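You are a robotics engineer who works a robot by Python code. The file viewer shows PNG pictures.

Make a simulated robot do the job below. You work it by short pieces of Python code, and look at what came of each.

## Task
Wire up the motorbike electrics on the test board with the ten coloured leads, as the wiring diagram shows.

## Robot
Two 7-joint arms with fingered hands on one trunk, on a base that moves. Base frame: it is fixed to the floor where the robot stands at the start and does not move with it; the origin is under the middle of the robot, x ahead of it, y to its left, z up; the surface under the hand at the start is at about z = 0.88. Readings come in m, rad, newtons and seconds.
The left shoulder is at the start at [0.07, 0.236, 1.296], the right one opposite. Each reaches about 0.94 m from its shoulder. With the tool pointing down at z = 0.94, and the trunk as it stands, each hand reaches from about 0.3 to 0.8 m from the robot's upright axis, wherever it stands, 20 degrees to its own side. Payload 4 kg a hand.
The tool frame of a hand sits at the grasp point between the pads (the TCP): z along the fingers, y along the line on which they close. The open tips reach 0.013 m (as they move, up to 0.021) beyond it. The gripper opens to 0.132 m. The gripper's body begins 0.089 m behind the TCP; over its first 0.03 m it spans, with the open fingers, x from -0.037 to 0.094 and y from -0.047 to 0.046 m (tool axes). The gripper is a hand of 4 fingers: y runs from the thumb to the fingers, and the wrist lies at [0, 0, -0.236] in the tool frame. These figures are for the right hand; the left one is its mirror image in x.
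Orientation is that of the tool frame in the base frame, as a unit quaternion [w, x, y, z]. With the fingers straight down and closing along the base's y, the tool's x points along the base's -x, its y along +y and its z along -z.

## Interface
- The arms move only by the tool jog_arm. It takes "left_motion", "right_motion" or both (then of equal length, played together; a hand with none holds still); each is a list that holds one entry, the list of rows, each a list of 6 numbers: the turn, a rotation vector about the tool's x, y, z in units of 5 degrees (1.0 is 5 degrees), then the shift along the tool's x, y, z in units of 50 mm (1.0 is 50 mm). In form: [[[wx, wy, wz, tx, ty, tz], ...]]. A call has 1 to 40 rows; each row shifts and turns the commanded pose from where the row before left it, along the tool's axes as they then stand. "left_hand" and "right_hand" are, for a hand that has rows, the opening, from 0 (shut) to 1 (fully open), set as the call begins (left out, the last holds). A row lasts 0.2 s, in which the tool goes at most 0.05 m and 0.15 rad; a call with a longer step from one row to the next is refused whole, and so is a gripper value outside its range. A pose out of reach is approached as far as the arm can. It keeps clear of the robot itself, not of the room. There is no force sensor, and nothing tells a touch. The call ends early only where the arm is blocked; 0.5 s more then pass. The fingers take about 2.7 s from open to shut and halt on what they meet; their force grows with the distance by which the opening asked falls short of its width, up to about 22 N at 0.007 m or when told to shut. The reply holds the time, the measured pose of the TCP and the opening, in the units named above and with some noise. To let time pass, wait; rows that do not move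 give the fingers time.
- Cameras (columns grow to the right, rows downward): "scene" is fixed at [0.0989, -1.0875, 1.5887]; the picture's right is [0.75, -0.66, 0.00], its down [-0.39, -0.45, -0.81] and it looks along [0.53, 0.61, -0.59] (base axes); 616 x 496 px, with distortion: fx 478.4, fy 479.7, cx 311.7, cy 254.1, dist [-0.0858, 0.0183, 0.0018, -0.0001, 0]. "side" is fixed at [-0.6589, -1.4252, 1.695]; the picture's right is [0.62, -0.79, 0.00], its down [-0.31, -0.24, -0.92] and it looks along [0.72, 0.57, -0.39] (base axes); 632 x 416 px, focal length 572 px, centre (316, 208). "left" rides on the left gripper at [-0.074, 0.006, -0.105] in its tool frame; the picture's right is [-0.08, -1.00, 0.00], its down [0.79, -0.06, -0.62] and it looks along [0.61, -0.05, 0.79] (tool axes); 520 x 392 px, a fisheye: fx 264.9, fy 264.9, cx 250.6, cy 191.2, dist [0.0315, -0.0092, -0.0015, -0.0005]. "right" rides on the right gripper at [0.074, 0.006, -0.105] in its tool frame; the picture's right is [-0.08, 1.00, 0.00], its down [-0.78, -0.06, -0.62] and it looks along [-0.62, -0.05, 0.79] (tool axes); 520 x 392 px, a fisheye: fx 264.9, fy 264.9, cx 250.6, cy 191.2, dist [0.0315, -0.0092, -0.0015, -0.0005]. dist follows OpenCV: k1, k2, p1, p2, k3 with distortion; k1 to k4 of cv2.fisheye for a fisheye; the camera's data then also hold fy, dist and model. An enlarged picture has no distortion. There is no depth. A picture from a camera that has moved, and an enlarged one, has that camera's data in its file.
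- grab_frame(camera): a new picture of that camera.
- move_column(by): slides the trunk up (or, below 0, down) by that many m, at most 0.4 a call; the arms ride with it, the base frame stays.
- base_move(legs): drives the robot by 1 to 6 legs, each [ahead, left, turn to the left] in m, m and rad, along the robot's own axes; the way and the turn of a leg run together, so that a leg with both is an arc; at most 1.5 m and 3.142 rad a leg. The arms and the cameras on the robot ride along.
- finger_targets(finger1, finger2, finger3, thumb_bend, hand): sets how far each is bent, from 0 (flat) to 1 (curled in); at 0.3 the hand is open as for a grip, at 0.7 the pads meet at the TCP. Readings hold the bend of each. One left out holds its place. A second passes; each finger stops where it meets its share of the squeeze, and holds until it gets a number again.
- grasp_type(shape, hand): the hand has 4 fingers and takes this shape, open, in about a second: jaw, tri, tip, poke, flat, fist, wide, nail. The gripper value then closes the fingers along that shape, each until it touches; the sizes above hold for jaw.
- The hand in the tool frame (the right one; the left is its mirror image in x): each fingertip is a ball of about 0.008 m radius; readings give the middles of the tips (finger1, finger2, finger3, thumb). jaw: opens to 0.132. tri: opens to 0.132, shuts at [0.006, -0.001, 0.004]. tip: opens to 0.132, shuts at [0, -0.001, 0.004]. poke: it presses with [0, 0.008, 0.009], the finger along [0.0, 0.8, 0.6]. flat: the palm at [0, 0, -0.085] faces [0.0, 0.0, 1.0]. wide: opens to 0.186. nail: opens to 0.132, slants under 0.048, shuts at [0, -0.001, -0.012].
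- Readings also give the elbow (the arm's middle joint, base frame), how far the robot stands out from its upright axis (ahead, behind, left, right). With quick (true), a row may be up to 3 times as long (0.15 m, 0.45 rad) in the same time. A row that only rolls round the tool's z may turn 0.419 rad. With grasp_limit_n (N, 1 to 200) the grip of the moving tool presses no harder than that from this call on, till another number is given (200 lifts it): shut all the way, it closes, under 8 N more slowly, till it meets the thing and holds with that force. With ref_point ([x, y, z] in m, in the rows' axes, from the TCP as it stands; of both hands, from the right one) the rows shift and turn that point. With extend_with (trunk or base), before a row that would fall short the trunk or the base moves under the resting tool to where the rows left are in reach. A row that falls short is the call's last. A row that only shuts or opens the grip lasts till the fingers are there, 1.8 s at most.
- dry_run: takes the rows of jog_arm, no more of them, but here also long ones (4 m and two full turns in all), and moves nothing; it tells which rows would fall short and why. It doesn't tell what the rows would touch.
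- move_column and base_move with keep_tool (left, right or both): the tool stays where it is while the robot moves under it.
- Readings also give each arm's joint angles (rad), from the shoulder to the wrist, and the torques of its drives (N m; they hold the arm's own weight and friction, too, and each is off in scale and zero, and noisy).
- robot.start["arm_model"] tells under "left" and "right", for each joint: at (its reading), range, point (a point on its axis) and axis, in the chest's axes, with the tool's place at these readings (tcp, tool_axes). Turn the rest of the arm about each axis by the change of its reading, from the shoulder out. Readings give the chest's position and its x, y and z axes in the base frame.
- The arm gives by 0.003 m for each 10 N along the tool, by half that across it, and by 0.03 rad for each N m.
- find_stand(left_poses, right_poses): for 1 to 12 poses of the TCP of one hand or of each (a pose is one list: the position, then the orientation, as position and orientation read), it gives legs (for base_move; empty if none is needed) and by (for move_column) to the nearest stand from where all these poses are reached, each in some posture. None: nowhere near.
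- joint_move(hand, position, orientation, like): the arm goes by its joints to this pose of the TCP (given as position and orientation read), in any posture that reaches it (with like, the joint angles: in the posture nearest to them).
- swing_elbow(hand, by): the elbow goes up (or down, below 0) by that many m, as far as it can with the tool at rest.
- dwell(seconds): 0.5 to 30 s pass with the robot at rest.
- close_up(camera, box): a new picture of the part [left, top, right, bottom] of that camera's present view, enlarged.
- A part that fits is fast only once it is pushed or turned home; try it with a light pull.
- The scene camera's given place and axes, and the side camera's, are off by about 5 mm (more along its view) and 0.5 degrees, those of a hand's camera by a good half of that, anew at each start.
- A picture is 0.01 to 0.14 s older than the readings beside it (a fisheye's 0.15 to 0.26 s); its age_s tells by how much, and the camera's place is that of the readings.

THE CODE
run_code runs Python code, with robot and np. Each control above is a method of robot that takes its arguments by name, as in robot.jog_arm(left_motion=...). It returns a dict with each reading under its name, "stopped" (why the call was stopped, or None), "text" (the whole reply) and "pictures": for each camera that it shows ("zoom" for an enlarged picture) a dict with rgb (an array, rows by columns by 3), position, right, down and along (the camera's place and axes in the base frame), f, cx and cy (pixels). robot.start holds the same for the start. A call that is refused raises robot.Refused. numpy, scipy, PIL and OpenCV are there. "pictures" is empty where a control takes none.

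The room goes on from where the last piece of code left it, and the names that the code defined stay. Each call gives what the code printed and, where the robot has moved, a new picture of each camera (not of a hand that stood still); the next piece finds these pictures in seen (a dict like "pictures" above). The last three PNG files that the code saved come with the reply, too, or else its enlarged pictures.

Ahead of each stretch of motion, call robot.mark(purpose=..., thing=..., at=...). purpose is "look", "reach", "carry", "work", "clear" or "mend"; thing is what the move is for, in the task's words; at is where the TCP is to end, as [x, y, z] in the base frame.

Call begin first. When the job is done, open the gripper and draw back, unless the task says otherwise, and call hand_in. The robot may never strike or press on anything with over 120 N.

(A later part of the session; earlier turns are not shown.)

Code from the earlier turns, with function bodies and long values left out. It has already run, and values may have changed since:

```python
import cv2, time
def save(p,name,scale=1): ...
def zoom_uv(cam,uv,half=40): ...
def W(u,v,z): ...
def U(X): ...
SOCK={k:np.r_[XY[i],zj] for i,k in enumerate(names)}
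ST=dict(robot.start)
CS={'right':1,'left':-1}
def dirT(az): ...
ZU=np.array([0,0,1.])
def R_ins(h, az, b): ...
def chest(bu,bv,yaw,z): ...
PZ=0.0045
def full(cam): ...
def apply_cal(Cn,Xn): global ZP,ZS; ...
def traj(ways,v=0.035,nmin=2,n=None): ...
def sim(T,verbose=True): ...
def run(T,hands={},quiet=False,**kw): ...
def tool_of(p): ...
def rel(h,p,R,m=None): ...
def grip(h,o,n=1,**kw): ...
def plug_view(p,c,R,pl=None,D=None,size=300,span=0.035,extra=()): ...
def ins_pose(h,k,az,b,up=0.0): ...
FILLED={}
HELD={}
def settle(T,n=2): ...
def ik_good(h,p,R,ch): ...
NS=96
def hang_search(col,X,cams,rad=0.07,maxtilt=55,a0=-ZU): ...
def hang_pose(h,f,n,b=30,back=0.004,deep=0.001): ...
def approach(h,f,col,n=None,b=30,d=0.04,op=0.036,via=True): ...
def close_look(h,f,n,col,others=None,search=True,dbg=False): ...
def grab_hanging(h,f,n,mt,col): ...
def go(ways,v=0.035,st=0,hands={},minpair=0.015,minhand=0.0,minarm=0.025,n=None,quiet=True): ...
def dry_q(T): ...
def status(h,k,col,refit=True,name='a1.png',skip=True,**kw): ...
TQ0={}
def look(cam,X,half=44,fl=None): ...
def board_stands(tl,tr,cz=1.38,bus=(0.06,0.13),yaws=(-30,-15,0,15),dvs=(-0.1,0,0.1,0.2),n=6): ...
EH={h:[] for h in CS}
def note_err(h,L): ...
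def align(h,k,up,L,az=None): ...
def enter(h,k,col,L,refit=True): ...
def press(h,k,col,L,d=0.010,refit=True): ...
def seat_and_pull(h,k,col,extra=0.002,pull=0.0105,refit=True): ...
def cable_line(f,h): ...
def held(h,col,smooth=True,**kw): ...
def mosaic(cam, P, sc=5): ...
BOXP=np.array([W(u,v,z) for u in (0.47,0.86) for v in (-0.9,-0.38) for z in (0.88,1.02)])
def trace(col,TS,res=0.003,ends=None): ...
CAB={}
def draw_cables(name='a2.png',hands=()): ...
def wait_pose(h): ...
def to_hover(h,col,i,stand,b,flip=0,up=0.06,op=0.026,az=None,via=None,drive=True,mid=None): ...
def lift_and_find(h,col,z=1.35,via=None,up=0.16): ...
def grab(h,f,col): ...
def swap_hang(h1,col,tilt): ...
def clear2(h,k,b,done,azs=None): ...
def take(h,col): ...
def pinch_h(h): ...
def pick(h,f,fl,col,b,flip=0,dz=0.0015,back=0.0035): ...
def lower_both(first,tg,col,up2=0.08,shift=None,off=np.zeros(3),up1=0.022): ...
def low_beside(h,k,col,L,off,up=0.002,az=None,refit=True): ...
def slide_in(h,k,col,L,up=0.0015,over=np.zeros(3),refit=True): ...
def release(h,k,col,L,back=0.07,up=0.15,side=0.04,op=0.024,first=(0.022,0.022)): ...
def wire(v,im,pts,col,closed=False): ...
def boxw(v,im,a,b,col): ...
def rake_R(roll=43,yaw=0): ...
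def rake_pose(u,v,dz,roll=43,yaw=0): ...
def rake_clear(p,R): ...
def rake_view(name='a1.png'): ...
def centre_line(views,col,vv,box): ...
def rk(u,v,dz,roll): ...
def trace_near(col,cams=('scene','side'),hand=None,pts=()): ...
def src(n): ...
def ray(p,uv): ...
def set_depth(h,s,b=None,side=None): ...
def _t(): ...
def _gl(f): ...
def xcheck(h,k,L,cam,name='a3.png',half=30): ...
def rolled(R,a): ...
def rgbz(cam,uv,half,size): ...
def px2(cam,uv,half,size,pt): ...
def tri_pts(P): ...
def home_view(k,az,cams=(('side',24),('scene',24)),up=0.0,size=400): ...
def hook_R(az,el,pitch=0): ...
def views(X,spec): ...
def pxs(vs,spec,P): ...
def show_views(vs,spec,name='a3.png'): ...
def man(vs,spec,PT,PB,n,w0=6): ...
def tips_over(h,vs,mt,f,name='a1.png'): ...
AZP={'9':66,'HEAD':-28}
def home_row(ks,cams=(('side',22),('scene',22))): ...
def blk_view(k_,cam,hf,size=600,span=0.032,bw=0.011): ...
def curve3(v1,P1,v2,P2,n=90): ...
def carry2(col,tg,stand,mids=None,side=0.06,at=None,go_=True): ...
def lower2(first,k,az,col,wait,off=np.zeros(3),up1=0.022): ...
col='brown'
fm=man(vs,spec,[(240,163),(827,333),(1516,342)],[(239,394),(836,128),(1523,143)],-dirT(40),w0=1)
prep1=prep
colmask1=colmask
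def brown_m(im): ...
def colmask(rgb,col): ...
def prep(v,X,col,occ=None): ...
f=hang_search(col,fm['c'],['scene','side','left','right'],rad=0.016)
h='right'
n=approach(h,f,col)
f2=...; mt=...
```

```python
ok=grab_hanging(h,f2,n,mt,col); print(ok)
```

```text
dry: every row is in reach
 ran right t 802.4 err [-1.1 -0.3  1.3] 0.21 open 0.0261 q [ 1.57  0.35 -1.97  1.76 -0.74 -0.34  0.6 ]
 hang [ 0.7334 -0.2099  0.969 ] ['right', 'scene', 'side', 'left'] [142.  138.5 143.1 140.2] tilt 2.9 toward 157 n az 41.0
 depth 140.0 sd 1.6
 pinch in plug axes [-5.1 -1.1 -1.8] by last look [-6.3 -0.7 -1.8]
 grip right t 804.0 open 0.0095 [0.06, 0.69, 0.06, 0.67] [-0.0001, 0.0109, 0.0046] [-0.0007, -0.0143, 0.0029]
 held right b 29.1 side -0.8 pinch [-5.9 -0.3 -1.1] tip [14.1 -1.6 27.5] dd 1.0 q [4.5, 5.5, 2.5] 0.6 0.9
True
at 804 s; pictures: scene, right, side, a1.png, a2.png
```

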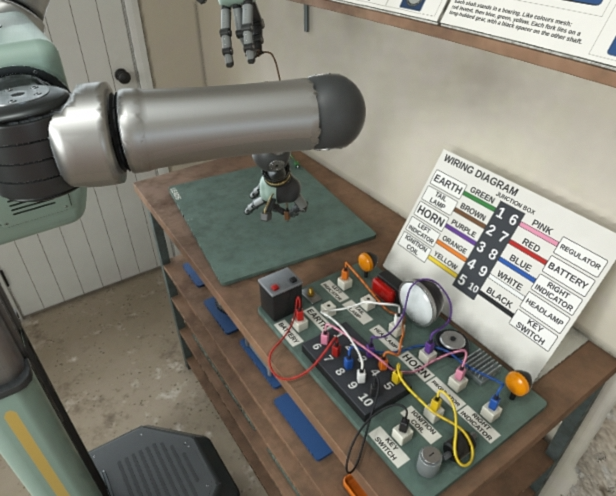

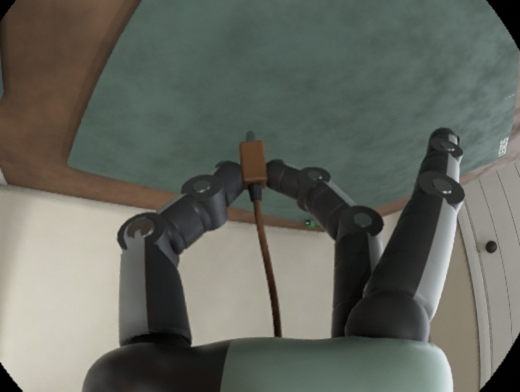

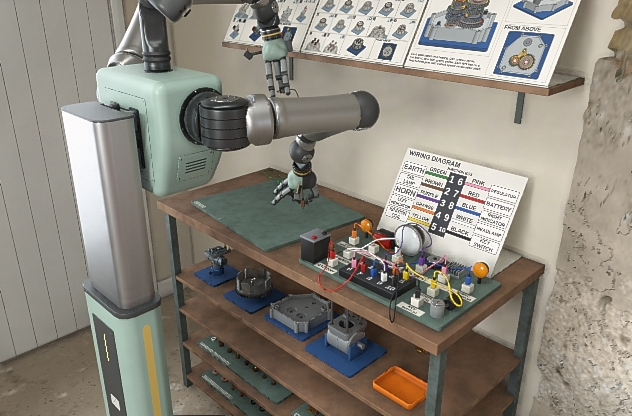

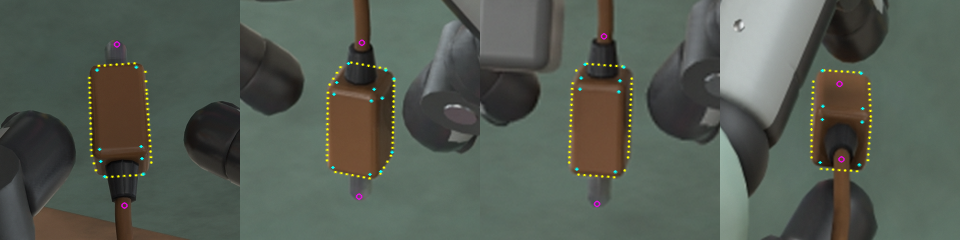

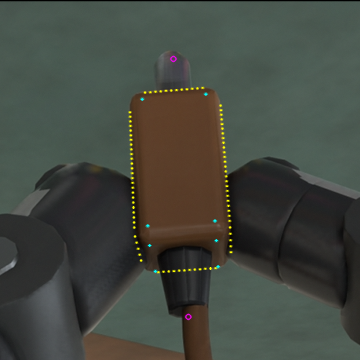

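```python
fA=swap_hang('left',col,55)
```

```text
sim right jm,arm,hand,err [0.258 0.141 0.085 0.   ] [ 2.39  0.4  -1.94  1.73 -1.2   0.64  0.51]
 sim left jm,arm,hand,err [0.241 0.144 0.062 0.   ] [ 0.95  0.73 -1.42  1.96 -0.38 -0.45 -0.35]
 sim rows 17 pair 0.05
 span 0.367 0.378
 dry: every row is in reach
 ran right t 809.1 err [-1.7  0.3 -0.3] 0.26 open 0.01 q [ 2.36  0.42 -1.89  1.74 -1.25  0.61  0.52]
 ran left t 809.1 err [ 1.1 -0.2 -1.7] 0.12 open 0.0094 q [ 1.49  0.64 -2.13  1.97 -0.   -0.42 -0.08]
 grip left t 811.0 open 0.0498 [0.02, 0.55, 0.05, 0.55] [-0.0005, 0.0327, 0.0052] [0.0, -0.0341, 0.003]
 cands [(1888, 15, 56), (1912, 16, 59), (1965, 15, 57), (2301, 16, 88)]
 hang [ 0.6956 -0.2679  0.9737] ['scene', 'side', 'left', 'right'] [0.38, 0.45, 1.03, 0.31] tilt 15.4 toward -146 n az 55.5
at 816 s; pictures: scene, right, left, side, a1.png
```

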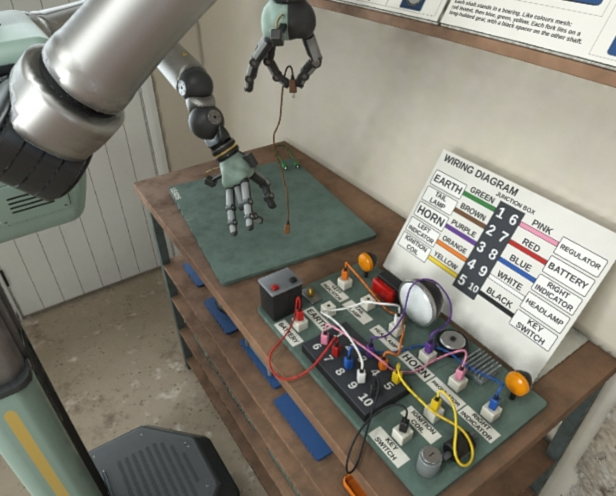

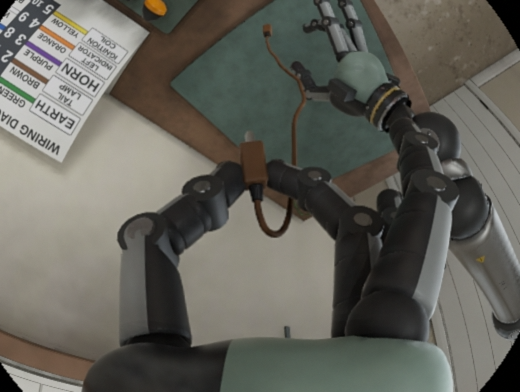

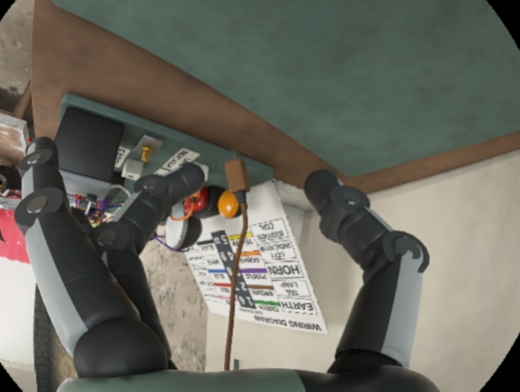

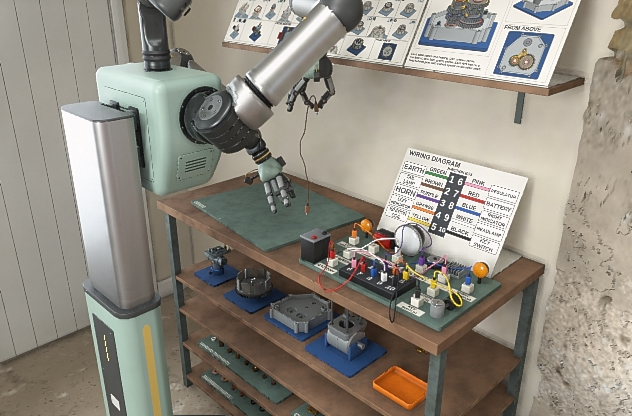

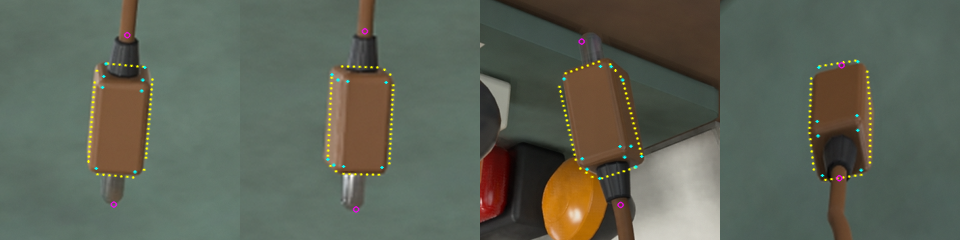

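```python
h='left'; n=approach(h,fA,col)
if n is not None:
    f2,mt=close_look(h,fA,n,col); print(np.round(U(f2['c']-fA['c'])*1000,1))
    spec=(('left',50,(500,500)),('scene',22,(620,500)),('side',22,(760,500)),); vs=views(fA['c'],spec); show_views(vs,spec)
```

```text
faces [(0.33, -36, 0.54, 0.074, 0.054, 0.01), (0.12, -124, 0.42, 0.125, 0.084, 0.027), (-0.52, 56, 0.1, -0.038, 0.063, -0.01)]
 sim left jm,arm,hand,err [0.453 0.231 0.072 0.   ] [ 1.29  0.61 -1.59  1.94 -0.97 -0.35  0.61]
 sim rows 8 pair 0.09
 dry: every row is in reach
 ran left t 818.3 err [ 0.6 -2.4 -0.4] 0.27 open 0.0367 q [ 1.65  0.54 -2.05  1.99 -0.65 -0.25  0.78]
 hang [ 0.6955 -0.2575  0.9761] ['left', 'scene', 'side', 'right'] [ 70.2 170.8 172.  171. ] tilt 25.9 toward -140 n az 55.5
 depth 163.2 sd 1.1
[-0.1 10.4  2.4]
at 818 s; pictures: scene, left, side, a1.png, a3.png
```

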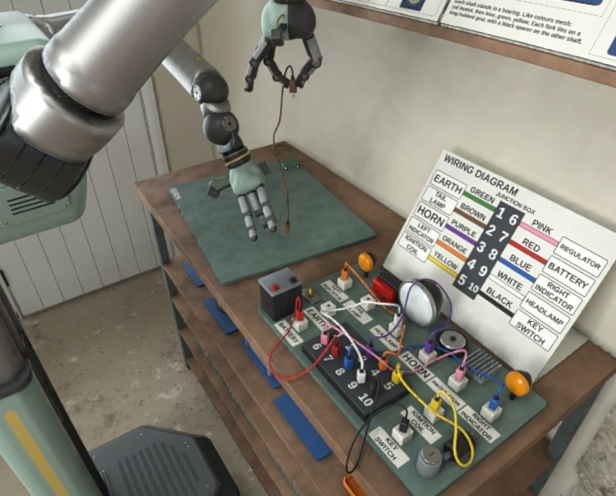

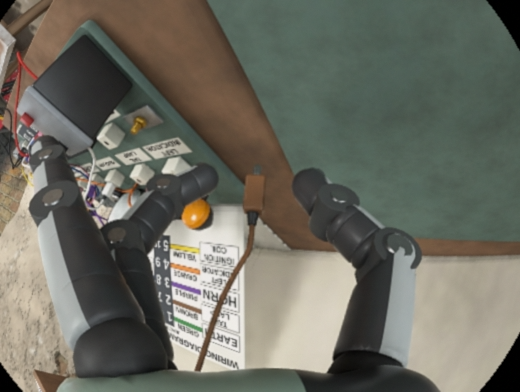

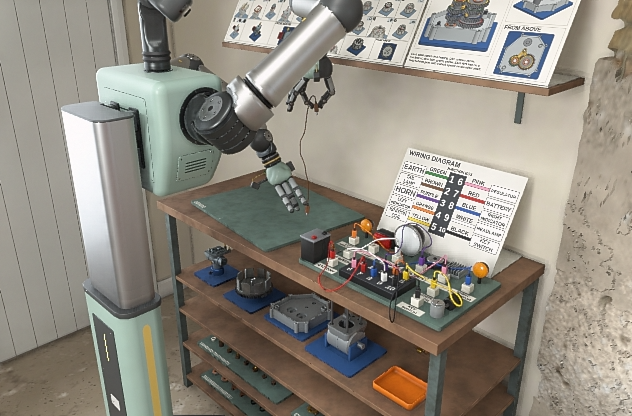

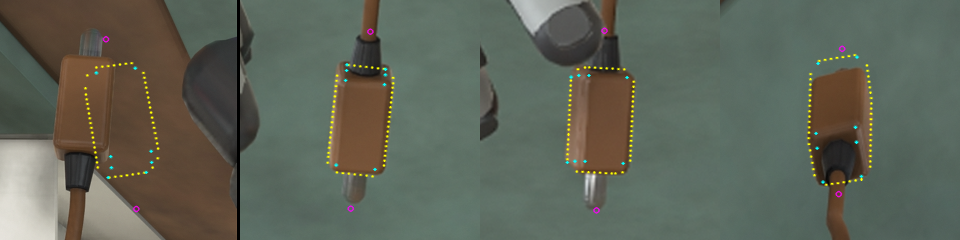

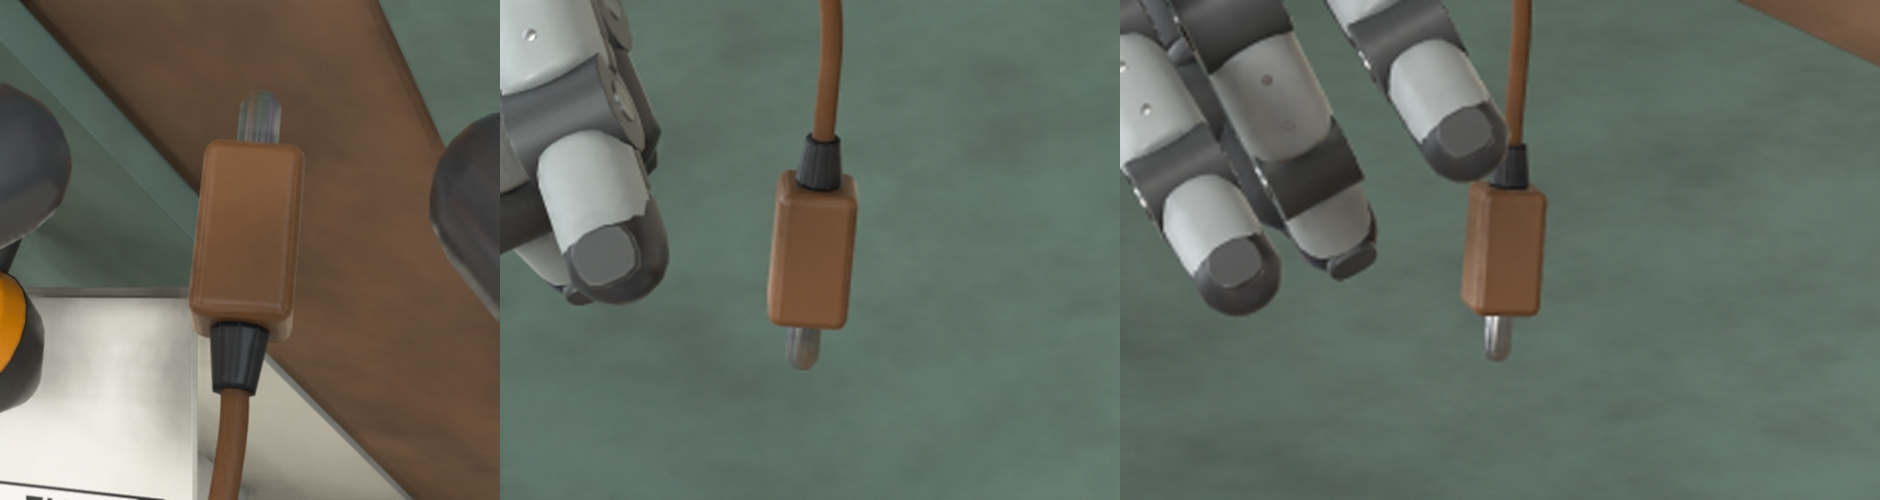

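```python
f2=man(vs,spec,[(261,93),(801,367),(1496,358)],[(233,392),(825,136),(1516,146)],-dirT(-32)); mt=tool_of(full('left'))
save(np.hstack([plug_view(v,f2['c'],f2['R'],size=450,span=0.026) for v in views(fA['c'],spec)]),'a1.png')
```

```text
c [ 0.6951 -0.2681  0.9731] axis [-0.219 -0.083 -0.972] len 0.0414 [0.4 1.2 1.4] [0.3 1.2 0.6]
at 818 s; pictures: a1.png
```

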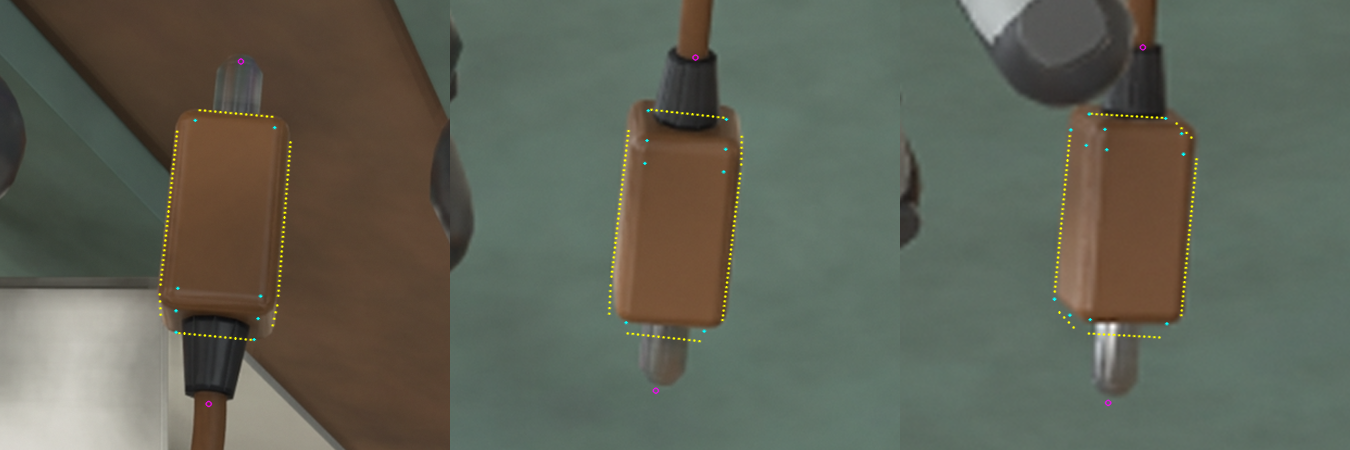

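```python
n=f2['R'][:,2]; pg,Rg=hang_pose(h,f2,n,30,deep=0.0012); T=settle(traj({h:[rel(h,pg,Rg,mt)]},v=0.013)); rep,pair=sim(T)
if dry_q(T) and rep[h][2]>0.01: run(T,hands={h:0.026/0.132})
spec=(('left',50,(500,500)),('scene',22,(620,500)),('side',22,(760,500)),('right',24,(500,500))); vs=views(f2['c'],spec); show_views(vs,spec); mt=tool_of(full('left'))
print(np.round((mt[0]+mt[1]@[0,-0.001,PZ]-f2['c'])@f2['R']*1000,1))
save(np.hstack([plug_view(v,f2['c'],f2['R'],size=400,span=0.03) for v in vs]),'a1.png')
```

```text
sim left jm,arm,hand,err [0.462 0.206 0.049 0.   ] [ 1.38  0.46 -1.67  1.79 -1.   -0.32  0.69]
 sim rows 7 pair 0.048
 ran left t 819.9 err [ 2.2 -1.3  0.6] 0.11 open 0.0259 q [ 1.66  0.38 -2.04  1.83 -0.74 -0.2   0.86]
[-3.7 -0.9 -1.7]
at 820 s; pictures: scene, left, side, a1.png
```

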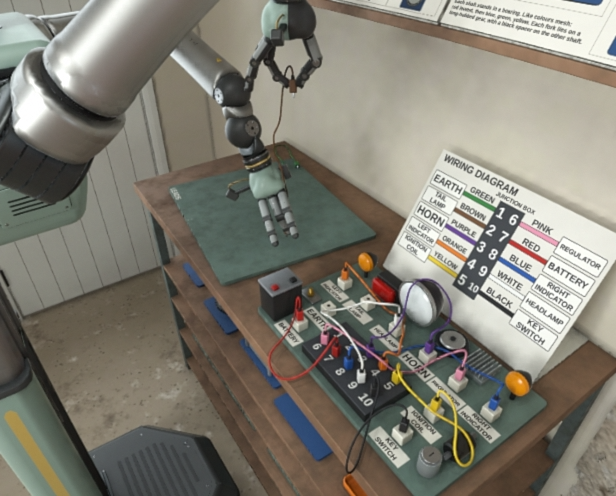

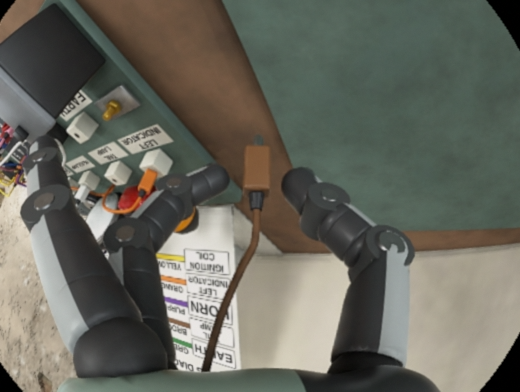

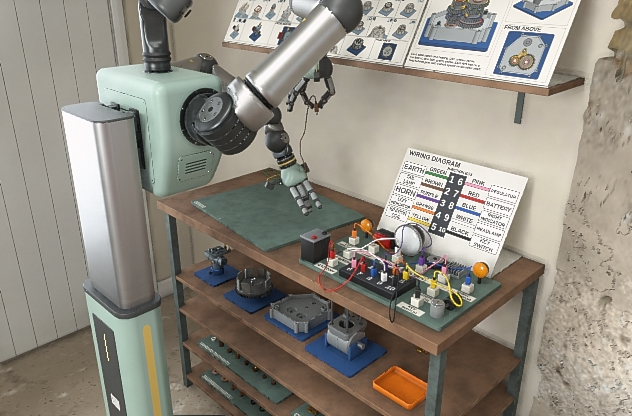

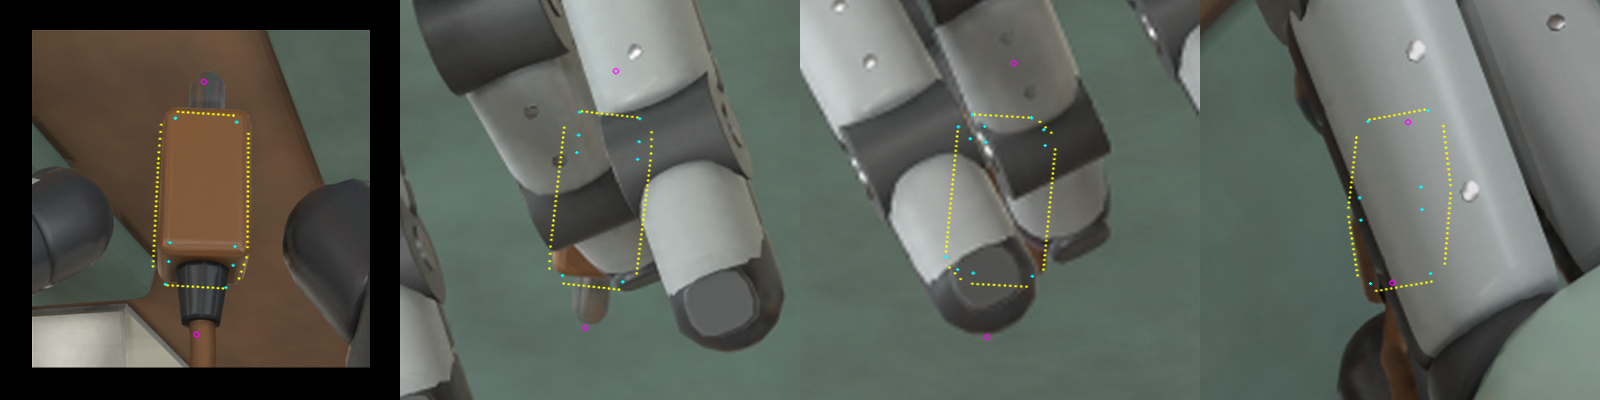

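```python
a=mt[1].T@f2['R'][:,0]; HELD[h]=dict(c=(f2['c']+f2['R'][:,0]*0.0008-mt[0])@mt[1],b=float(np.degrees(np.arctan2(a[0]*CS[h],a[2]))),occ=False)
s0=(HELD[h]['c']+a*0.021)@np.array([-0.42*CS[h],0,0.9075]); r=grip(h,0.0); HELD[h]['c'][1]=-0.001; HELD[h]['ds']=[s0,s0]
for i in range(2): z,f=held(h,col)
save(plug_view(z,f['c'],f['R'],size=500,span=0.026),'a1.png'); print(np.round(np.array(HELD[h]['ds'])*1000,1))
clear2('right','TAIL',29,list(FILLED),azs=np.arange(0,61,10))
clear2('right','TAIL',29,list(FILLED)+['2'],azs=np.arange(0,61,10))
clear2('left','2',30,list(FILLED)+['TAIL'],azs=np.arange(-120,-79,5))
clear2('left','2',30,list(FILLED)+['TAIL'],azs=np.arange(-50,-19,5))
clear2('right','2',29,list(FILLED)+['TAIL'],azs=np.arange(-50,-24,5))
```

```text
grip left t 821.6 open 0.0105 [0.15, 0.68, 0.15, 0.68] [0.0006, 0.0121, 0.0042] [0.0003, -0.0117, 0.0028]
 held left b 29.2 side -3.1 pinch [-2.3 -2.4 -4.2] tip [-15.1   0.1  22.9] dd -3.3 q [4.1, 5.2, 2.1] 0.6 1.5
 held left b 28.7 side -2.4 pinch [-2.4 -2.3 -4.3] tip [-15.    0.3  23. ] dd -2.5 q [4.4, 5.1, 2.2] 0.6 1.5
[17.5 17.5 14.5 14.6]
right TAIL
  az      0   10   20   30   40   50   60
  stat   17   22   14   13   16    8    0
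  plug    8    9   17   28   31   34   33
  stub  -10    1    8   16   25   10   12
  view   23   23   22   21   21   21   21
  push   33   34   33   32   29   24  -11
right TAIL
  az      0   10   20   30   40   50   60
  stat   17   22   14   13   16    8    0
  plug    8    9   17   28   29   30   33
  stub  -10    1    8   16   -0    1   12
  view   23   23   22   21   21   21   21
  push   33   34   33   32   29   24  -11
left 2
  az   -120 -115 -110 -105 -100  -95  -90  -85  -80
  stat   14   10    8    8    9   11   12   10   10
  plug   11    9    8    7    7    8    6    3    1
  stub   -0    2   -1   -3   -4   -3   -4   -2   -2
  view   18   18   18   18   18   18   18   18   18
  push   23   29   31   33   34   35   36   36   36
left 2
  az    -50  -45  -40  -35  -30  -25  -20
  stat   10    9    8    8    8    8    8
  plug    5    3    2    6    5    1   -4
  stub   -8   -4   -8   -5   -5   -4   -4
  view   11    8    7    7    9   13   11
  push   34   32   29   28   26   24   23
right 2
  az    -50  -45  -40  -35  -30  -25
  stat   19   19   19   13    9    9
  plug    5    8    8    6    4    3
  stub   -8   -4   -0   -3   -4   -3
  view   16   12    9    8    8   10
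  push   33   31   28   27   26   23
at 822 s; pictures: scene, left, side, a1.png
```

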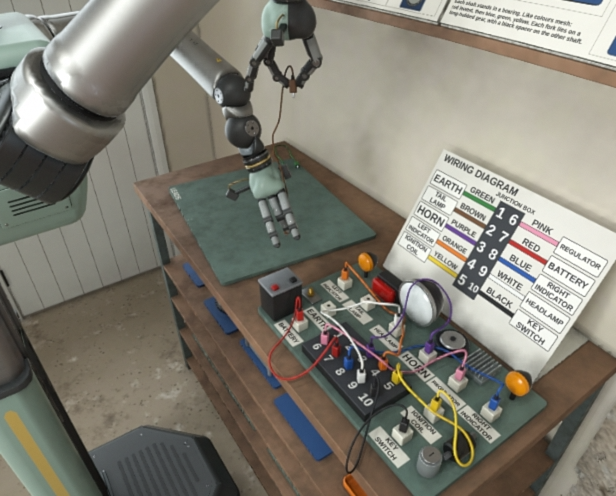

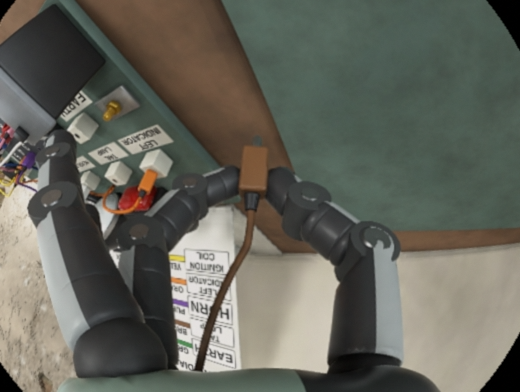

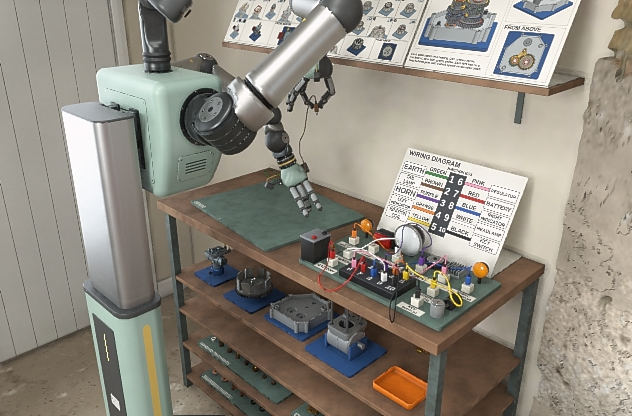

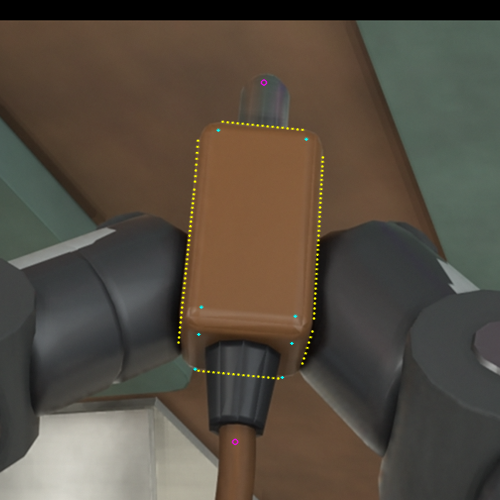

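```python
TL=('2',-102); TR=('TAIL',30)
stand=board_stands(TL,TR,bus=(0.10,0.14,0.17),yaws=(-15,0,10),dvs=(-0.06,0,0.06,0.12,0.18))
tg={'right':ins_pose('right','TAIL',45,29,0.19),'left':(W(0.77,-0.27,1.14),R_ins('left',-85,30))}
for st_ in ((0.14,-0.43,0),(0.14,-0.49,0),(0.17,-0.43,0),(0.14,-0.36,-10)):
    ch_=chest(*st_,1.38); print(st_,[round(float(ik_good(h_,*P_,ch_)[0]),2) for h_,P_ in (('left',tg['left']),('right',tg['right']),('left',ins_pose('left','2',-102,29,0)),('left',ins_pose('left','2',-102,29,0.17)),('right',ins_pose('right','TAIL',30,29,0)))])
```

```text
(0.347, 0.37, [1.35, 1.79], (0.17, -0.43, 0))
(0.341, 0.38, [1.37, 1.61], (0.14, -0.49, 0))
(0.341, 0.37, [1.49, 1.72], (0.17, -0.49, 0))
(0.335, 0.38, [1.48, 1.51], (0.14, -0.55, 0))
(0.335, 0.39, [1.22, 1.68], (0.14, -0.43, 0))
(0.335, 0.37, [1.6, 1.61], (0.17, -0.55, 0))
(0.14, -0.43, 0) [0.37, 0.42, 0.45, 0.5, 0.63]
(0.14, -0.49, 0) [0.34, 0.42, 0.57, 0.49, 0.6]
(0.17, -0.43, 0) [0.37, 0.41, 0.49, 0.51, 0.62]
(0.14, -0.36, -10) [0.37, 0.45, 0.51, 0.5, 0.65]
at 822 s; pictures: none, as the robot has not moved
```

```python
stand=(0.15,-0.47,0)
tg={'right':ins_pose('right','TAIL',50,29,0.19),'left':(W(0.755,-0.265,1.14),R_ins('left',-85,30))}
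ok=carry2(col,tg,stand,mids={'right':W(0.02,0,0),'left':W(-0.02,-0.02,0)},at=SOCK['TAIL']+ZU*0.017); print(ok)
```

```text
sim right jm,arm,hand,err [0.259 0.118 0.103 0.   ] [ 1.75  0.62 -1.72  1.86 -1.01 -0.06  0.37]
 sim left jm,arm,hand,err [0.33  0.065 0.059 0.   ] [ 1.78  0.86 -1.78  1.52 -1.14  0.51 -0.7 ]
 sim rows 12 pair 0.049
 span 0.332
 bearing of other plug from right [45, 47, 48, 49, 49, 49, 48, 45, 42, 39, 37, 36]
 bearing of other plug from left [-51, -45, -39, -32, -27, -21, -17, -15, -13, -11, -9, -9]
 ran right t 824.5 err [-1.8 -0.8 -0.2] 0.48 open 0.01 q [ 1.96  0.57 -2.02  1.9  -0.8   0.    0.48]
 ran left t 824.5 err [ 0.6 -0.1 -0.7] 0.05 open 0.0105 q [ 2.04  0.81 -2.21  1.59 -0.81  0.63 -0.54]
 drive clearance 0.065 max base u 0.169
base [ 0.151 -0.476  0.044] None t 826.9
True
at 827 s; pictures: scene, right, left, side
```

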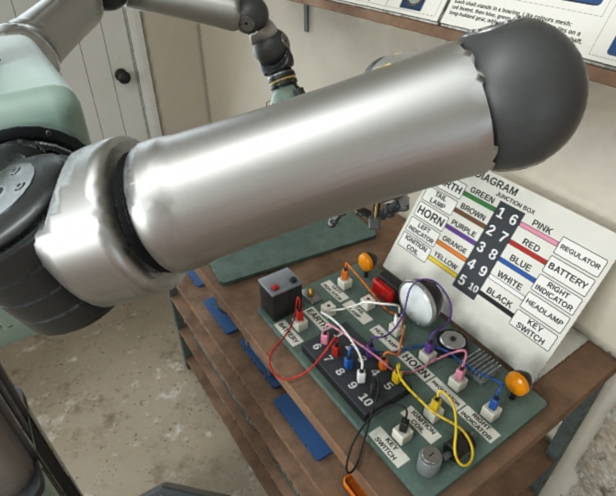

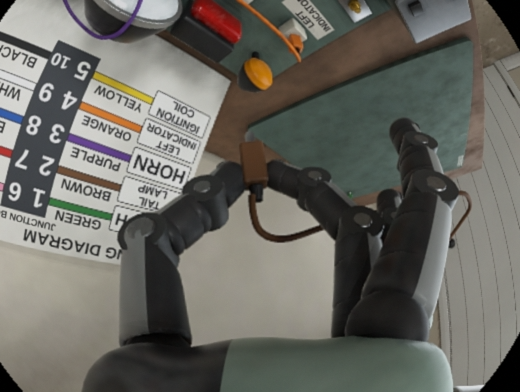

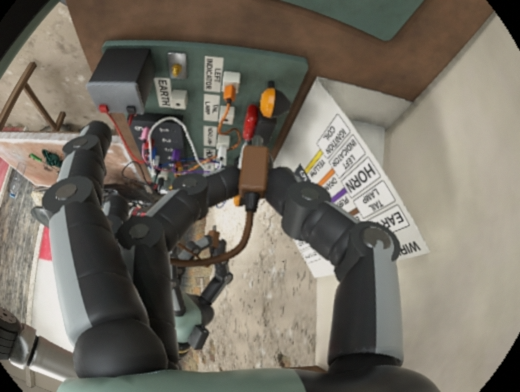

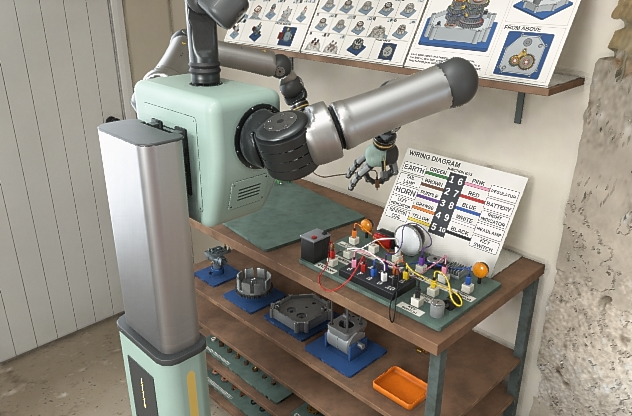

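```python
save(look('side',W(0.70,-0.42,1.12),60)['rgb'],'a1.png'); save(look('left',W(0.70,-0.42,1.12),120)['rgb'],'a3.png')
TS={c_:mosaic(c_,BOXP) for c_ in ('scene','side')}
TS['left']=[look('left',W(*q_),50) for q_ in ((0.74,-0.48,0.94),(0.74,-0.60,0.93),(0.66,-0.66,0.94))]
X=trace('orange',TS,res=0.002)
if X is not None:
    CAB['orange']=X; sel=X[(X[:,1]>-0.58)]; print(np.round(np.c_[(sel[:,:2]-U(SOCK['TAIL'])[:2])*1000,(sel[:,2]-ZS)*1000][::4],0).tolist())
save(TS['left'][0]['rgb'],'a2.png')
```

```text
orange len 0.366 cost 0.21 zmax 0.966
[[-1.0, 79.0, 37.0], [-4.0, 75.0, 43.0], [-5.0, 68.0, 49.0], [-7.0, 60.0, 49.0], [-8.0, 52.0, 49.0], [-9.0, 44.0, 49.0], [-9.0, 36.0, 49.0], [-9.0, 28.0, 48.0], [-7.0, 20.0, 44.0], [-7.0, 12.0, 39.0], [-4.0, 4.0, 31.0], [2.0, -4.0, 24.0], [3.0, -12.0, 17.0], [6.0, -20.0, 9.0], [10.0, -28.0, 1.0], [15.0, -32.0, -5.0], [19.0, -38.0, -9.0], [22.0, -46.0, -12.0], [25.0, -54.0, -12.0], [29.0, -62.0, -9.0]]
at 827 s; pictures: a1.png, a3.png, a2.png
```

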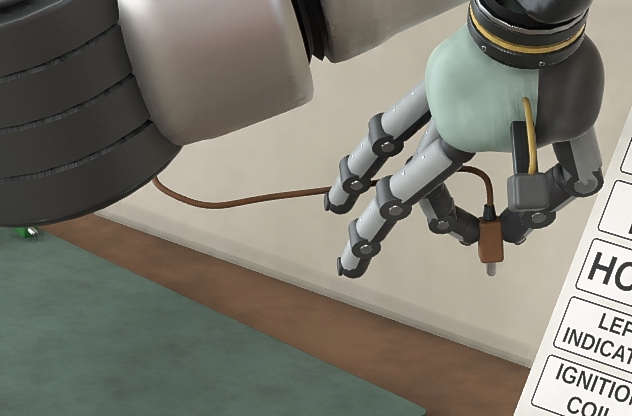

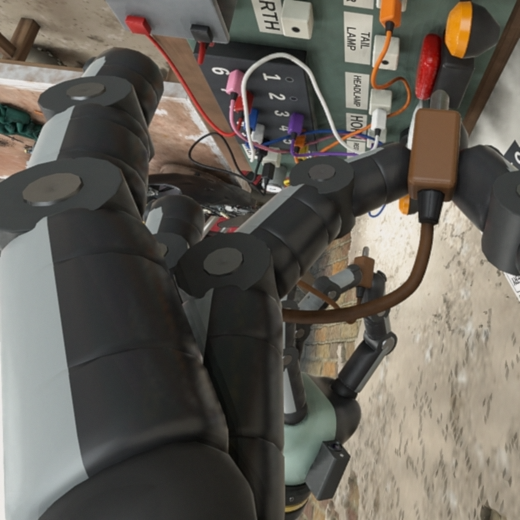

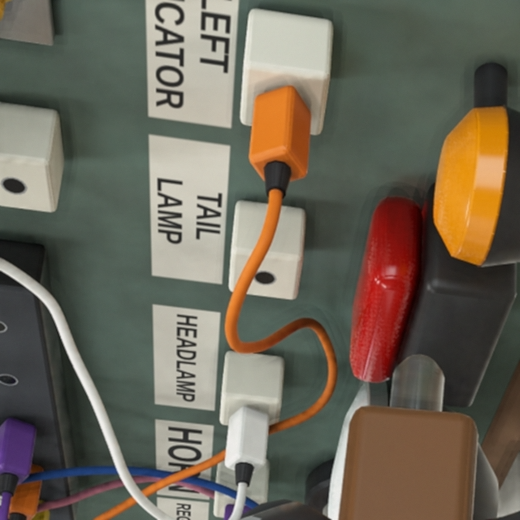

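```python
h='right'; k='TAIL'
r=lower2(h,k,32,col,(W(0.785,-0.272,1.10),R_ins('left',-88,30)),off=-dirT(32)*0.019,up1=0.024)
if r is not None:
    L=status(h,k,col,skip=False); print({h_:np.round(np.array(HELD[h_]['ds'])*1000,1) for h_ in CS})
    save(look('left',SOCK[k]+ZU*0.03,60)['rgb'],'a2.png')
```

```text
held right b 28.5 side -3.4 pinch [-4.4  0.3 -3. ] tip [14.7 -2.2 25.4] dd -1.0 q [4.3, 5.4, 2.3] 0.7 1.3
 held left b 28.4 side -2.7 pinch [-2.3 -2.2 -4.4] tip [-15.    0.1  23. ] dd -0.6 q [2.3, 2.9, 2.2] 0.7 1.3
 sim right jm,arm,hand,err [0.473 0.165 0.021 0.   ] [ 1.29  0.58 -1.62  1.8  -0.97 -0.54  0.47]
 sim left jm,arm,hand,err [0.369 0.065 0.075 0.   ] [ 1.71  0.74 -1.82  1.32 -1.1   0.55 -0.84]
 sim rows 10 pair 0.131
 ran right t 832.3 err [-2.3 -0.7 -0.3] 0.25 open 0.1027 q [ 1.66  0.47 -2.12  1.85 -0.68 -0.4   0.7 ]
 ran left t 832.3 err [-0.1  1.1 -0.8] 0.22 open 0.1034 q [ 1.9   0.71 -2.17  1.41 -0.8   0.67 -0.66]
 held right b 29.0 side -3.3 pinch [-5.1  0.3 -2.1] tip [14.5 -2.2 26.3] dd 0.2 q [5.4, 3.3, 2.8] 0.7 1.5
  TAIL: up0 9.4 fwd -19.6 lat 1.1 up 23.6 tilt f-0.8 l-3.4 holes 2 F 0.0
{'right': array([17.7, 17.7, 19. , 17.4, 16.9, 17.8]), 'left': array([17.5, 17.5, 14.5, 14.6, 14.5, 14.6])}
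at 832 s; pictures: scene, right, left, side, a1.png, a2.png
```

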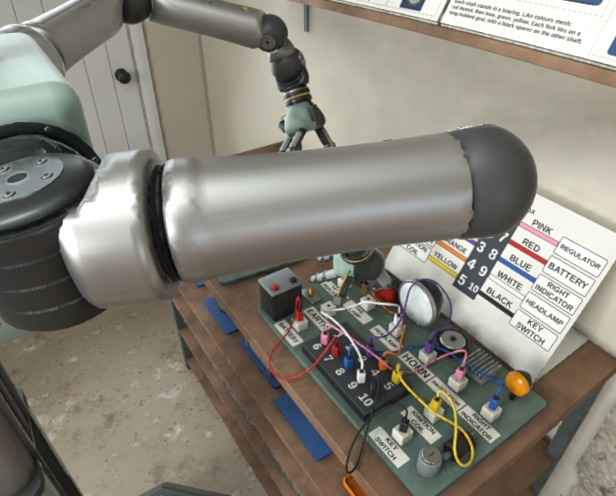

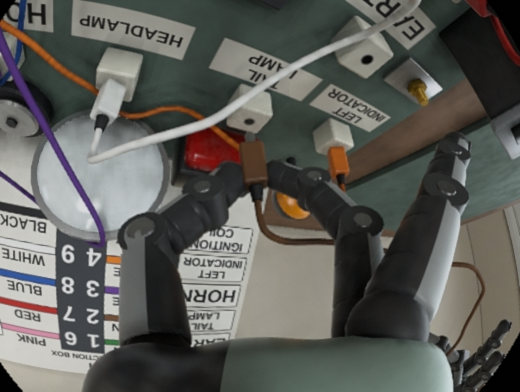

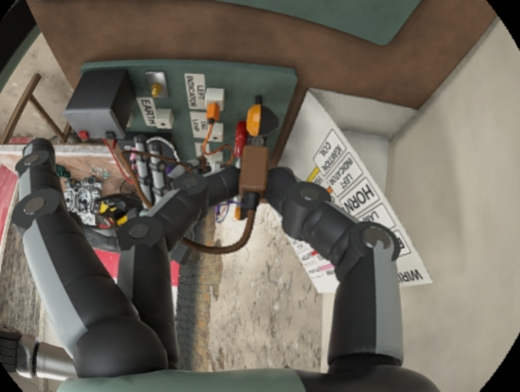

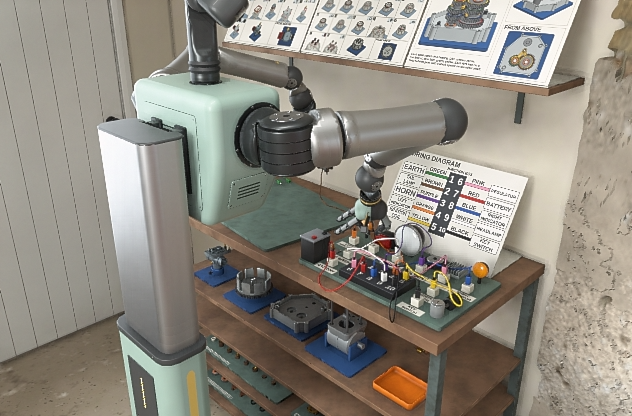

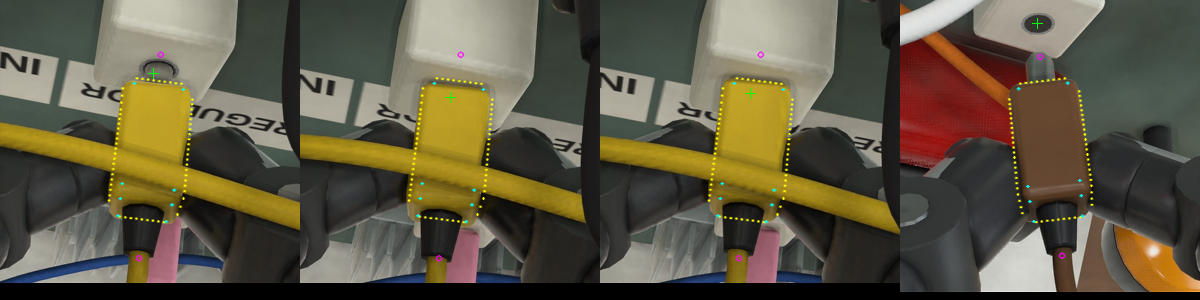

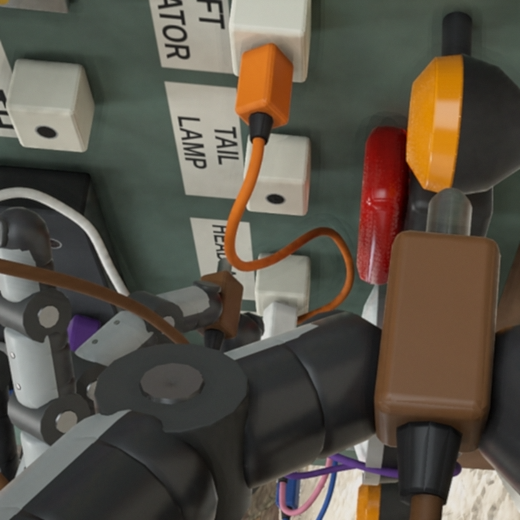

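```python
TQ0.pop(h,None); EH[h]=[]; note_err(h,L); p,R=align(h,k,0.003,L); hz=L['hz']
r=go({h:[(p-hz*0.019+ZU*0.006,R),(p-hz*0.013+ZU*0.001,R),(p,R)]},v=0.011,st=2,minhand=-0.004)
if r is not None:
    TQ0[h]=np.array(ST[h+'_joint torques']); L=status(h,k,col,skip=False); note_err(h,L); print('  errs',np.round(U(np.array(EH[h]))*1000,1).tolist())
    save(zoom_uv(h,(256,150),70),'a2.png')
    save(np.hstack([cv2.resize(look(c_,SOCK[k]+ZU*0.012,hf)['rgb'],sz) for c_,hf,sz in (('left',30,(500,500)),('scene',24,(620,500)),('side',22,(760,500)))]),'a3.png')
```

```text
held right b 29.1 side -3.5 pinch [-4.9  0.3 -2.4] tip [14.7 -2.2 25.9] dd -0.3 q [5.6, 3.7, 3.3] 0.6 1.4
  TAIL: up0 5.5 fwd 1.0 lat 0.1 up 4.8 tilt f-0.0 l-0.1 holes 2 F 0.0
  errs [[-1.8, 0.7, -0.4], [-1.1, 1.4, 1.5]]
at 834 s; pictures: scene, right, side, a1.png, a2.png, a3.png
```

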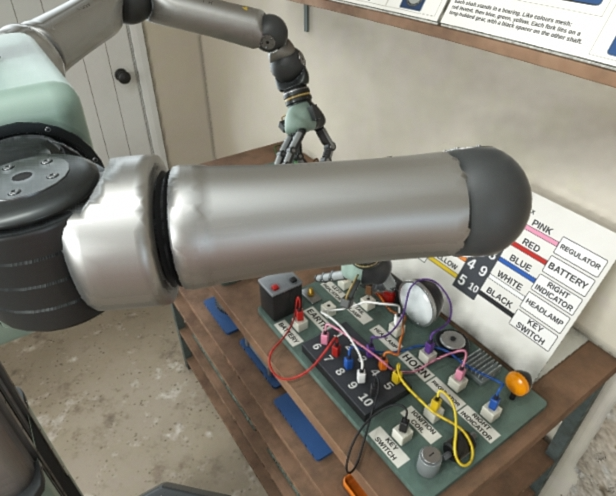

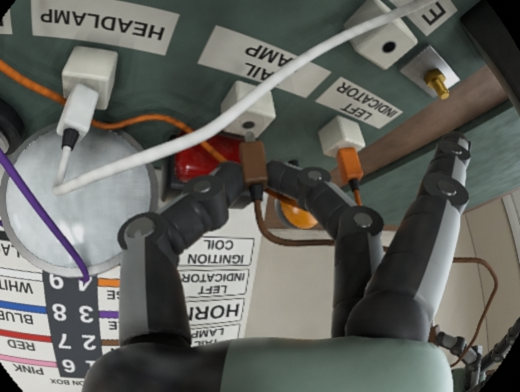

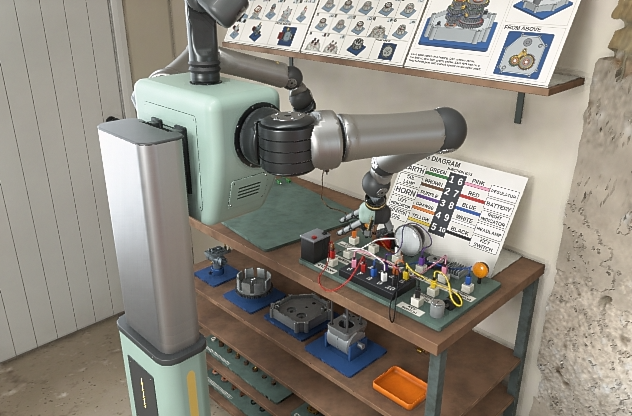

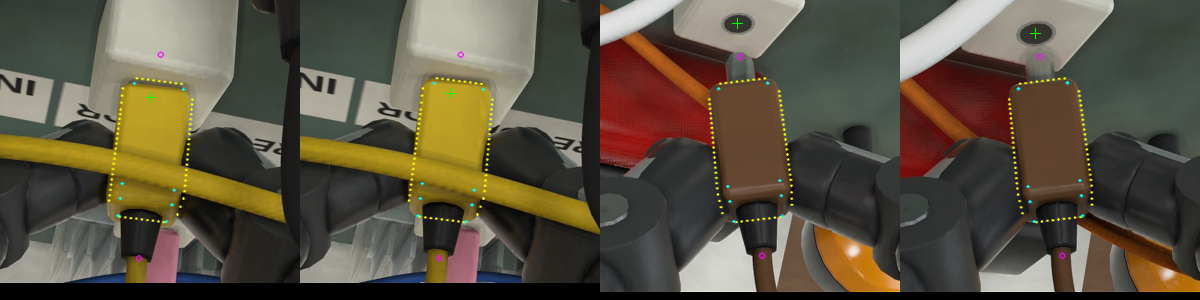

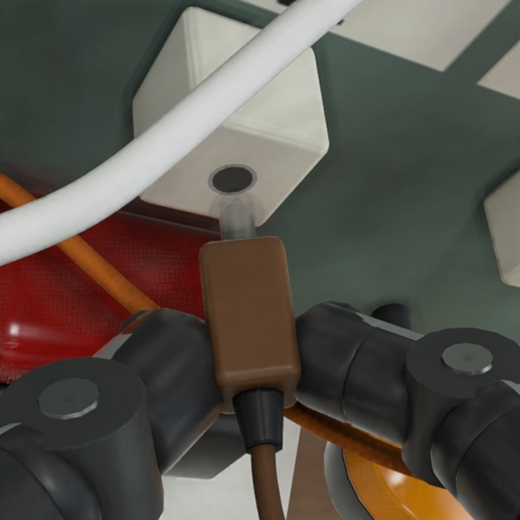

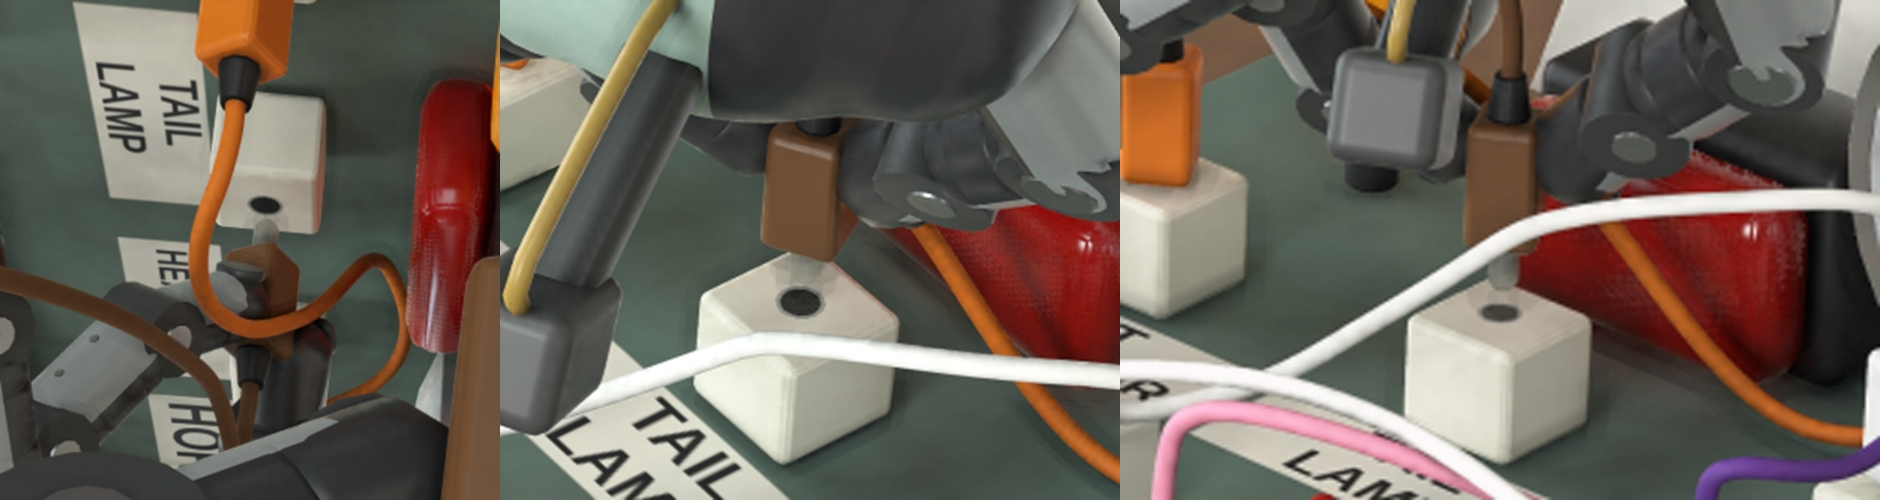

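```python
note_err(h,L); note_err(h,L); AZP['TAIL']=32
L=enter(h,k,col,L,refit=False)
if L['up0']<-1.5 and abs(L['lat'])<1.4:
    L=press(h,k,col,L,d=0.0105+max(0,L['up0']+3.0)/1000,refit=False)
    if L['up0']<-8.5: L=seat_and_pull(h,k,col,extra=0.002,pull=0.0100,refit=False)
save(np.hstack([blk_view(k,'side',16),blk_view(k,'scene',22),cv2.resize(zoom_uv(h,(256,150),70)['rgb'],(600,600))]),'a2.png'); save(look('left',SOCK[k]+ZU*0.03,50)['rgb'],'a3.png')
```

```text
TAIL: up0 -1.6 fwd 1.0 lat -0.9 up -2.4 tilt f0.1 l0.0 holes 1 F 4.6
  TAIL: up0 -4.8 fwd 3.1 lat -1.5 up -6.9 tilt f0.7 l-0.1 holes 1 F 18.4
at 837 s; pictures: scene, right, side, a1.png, a2.png, a3.png
```

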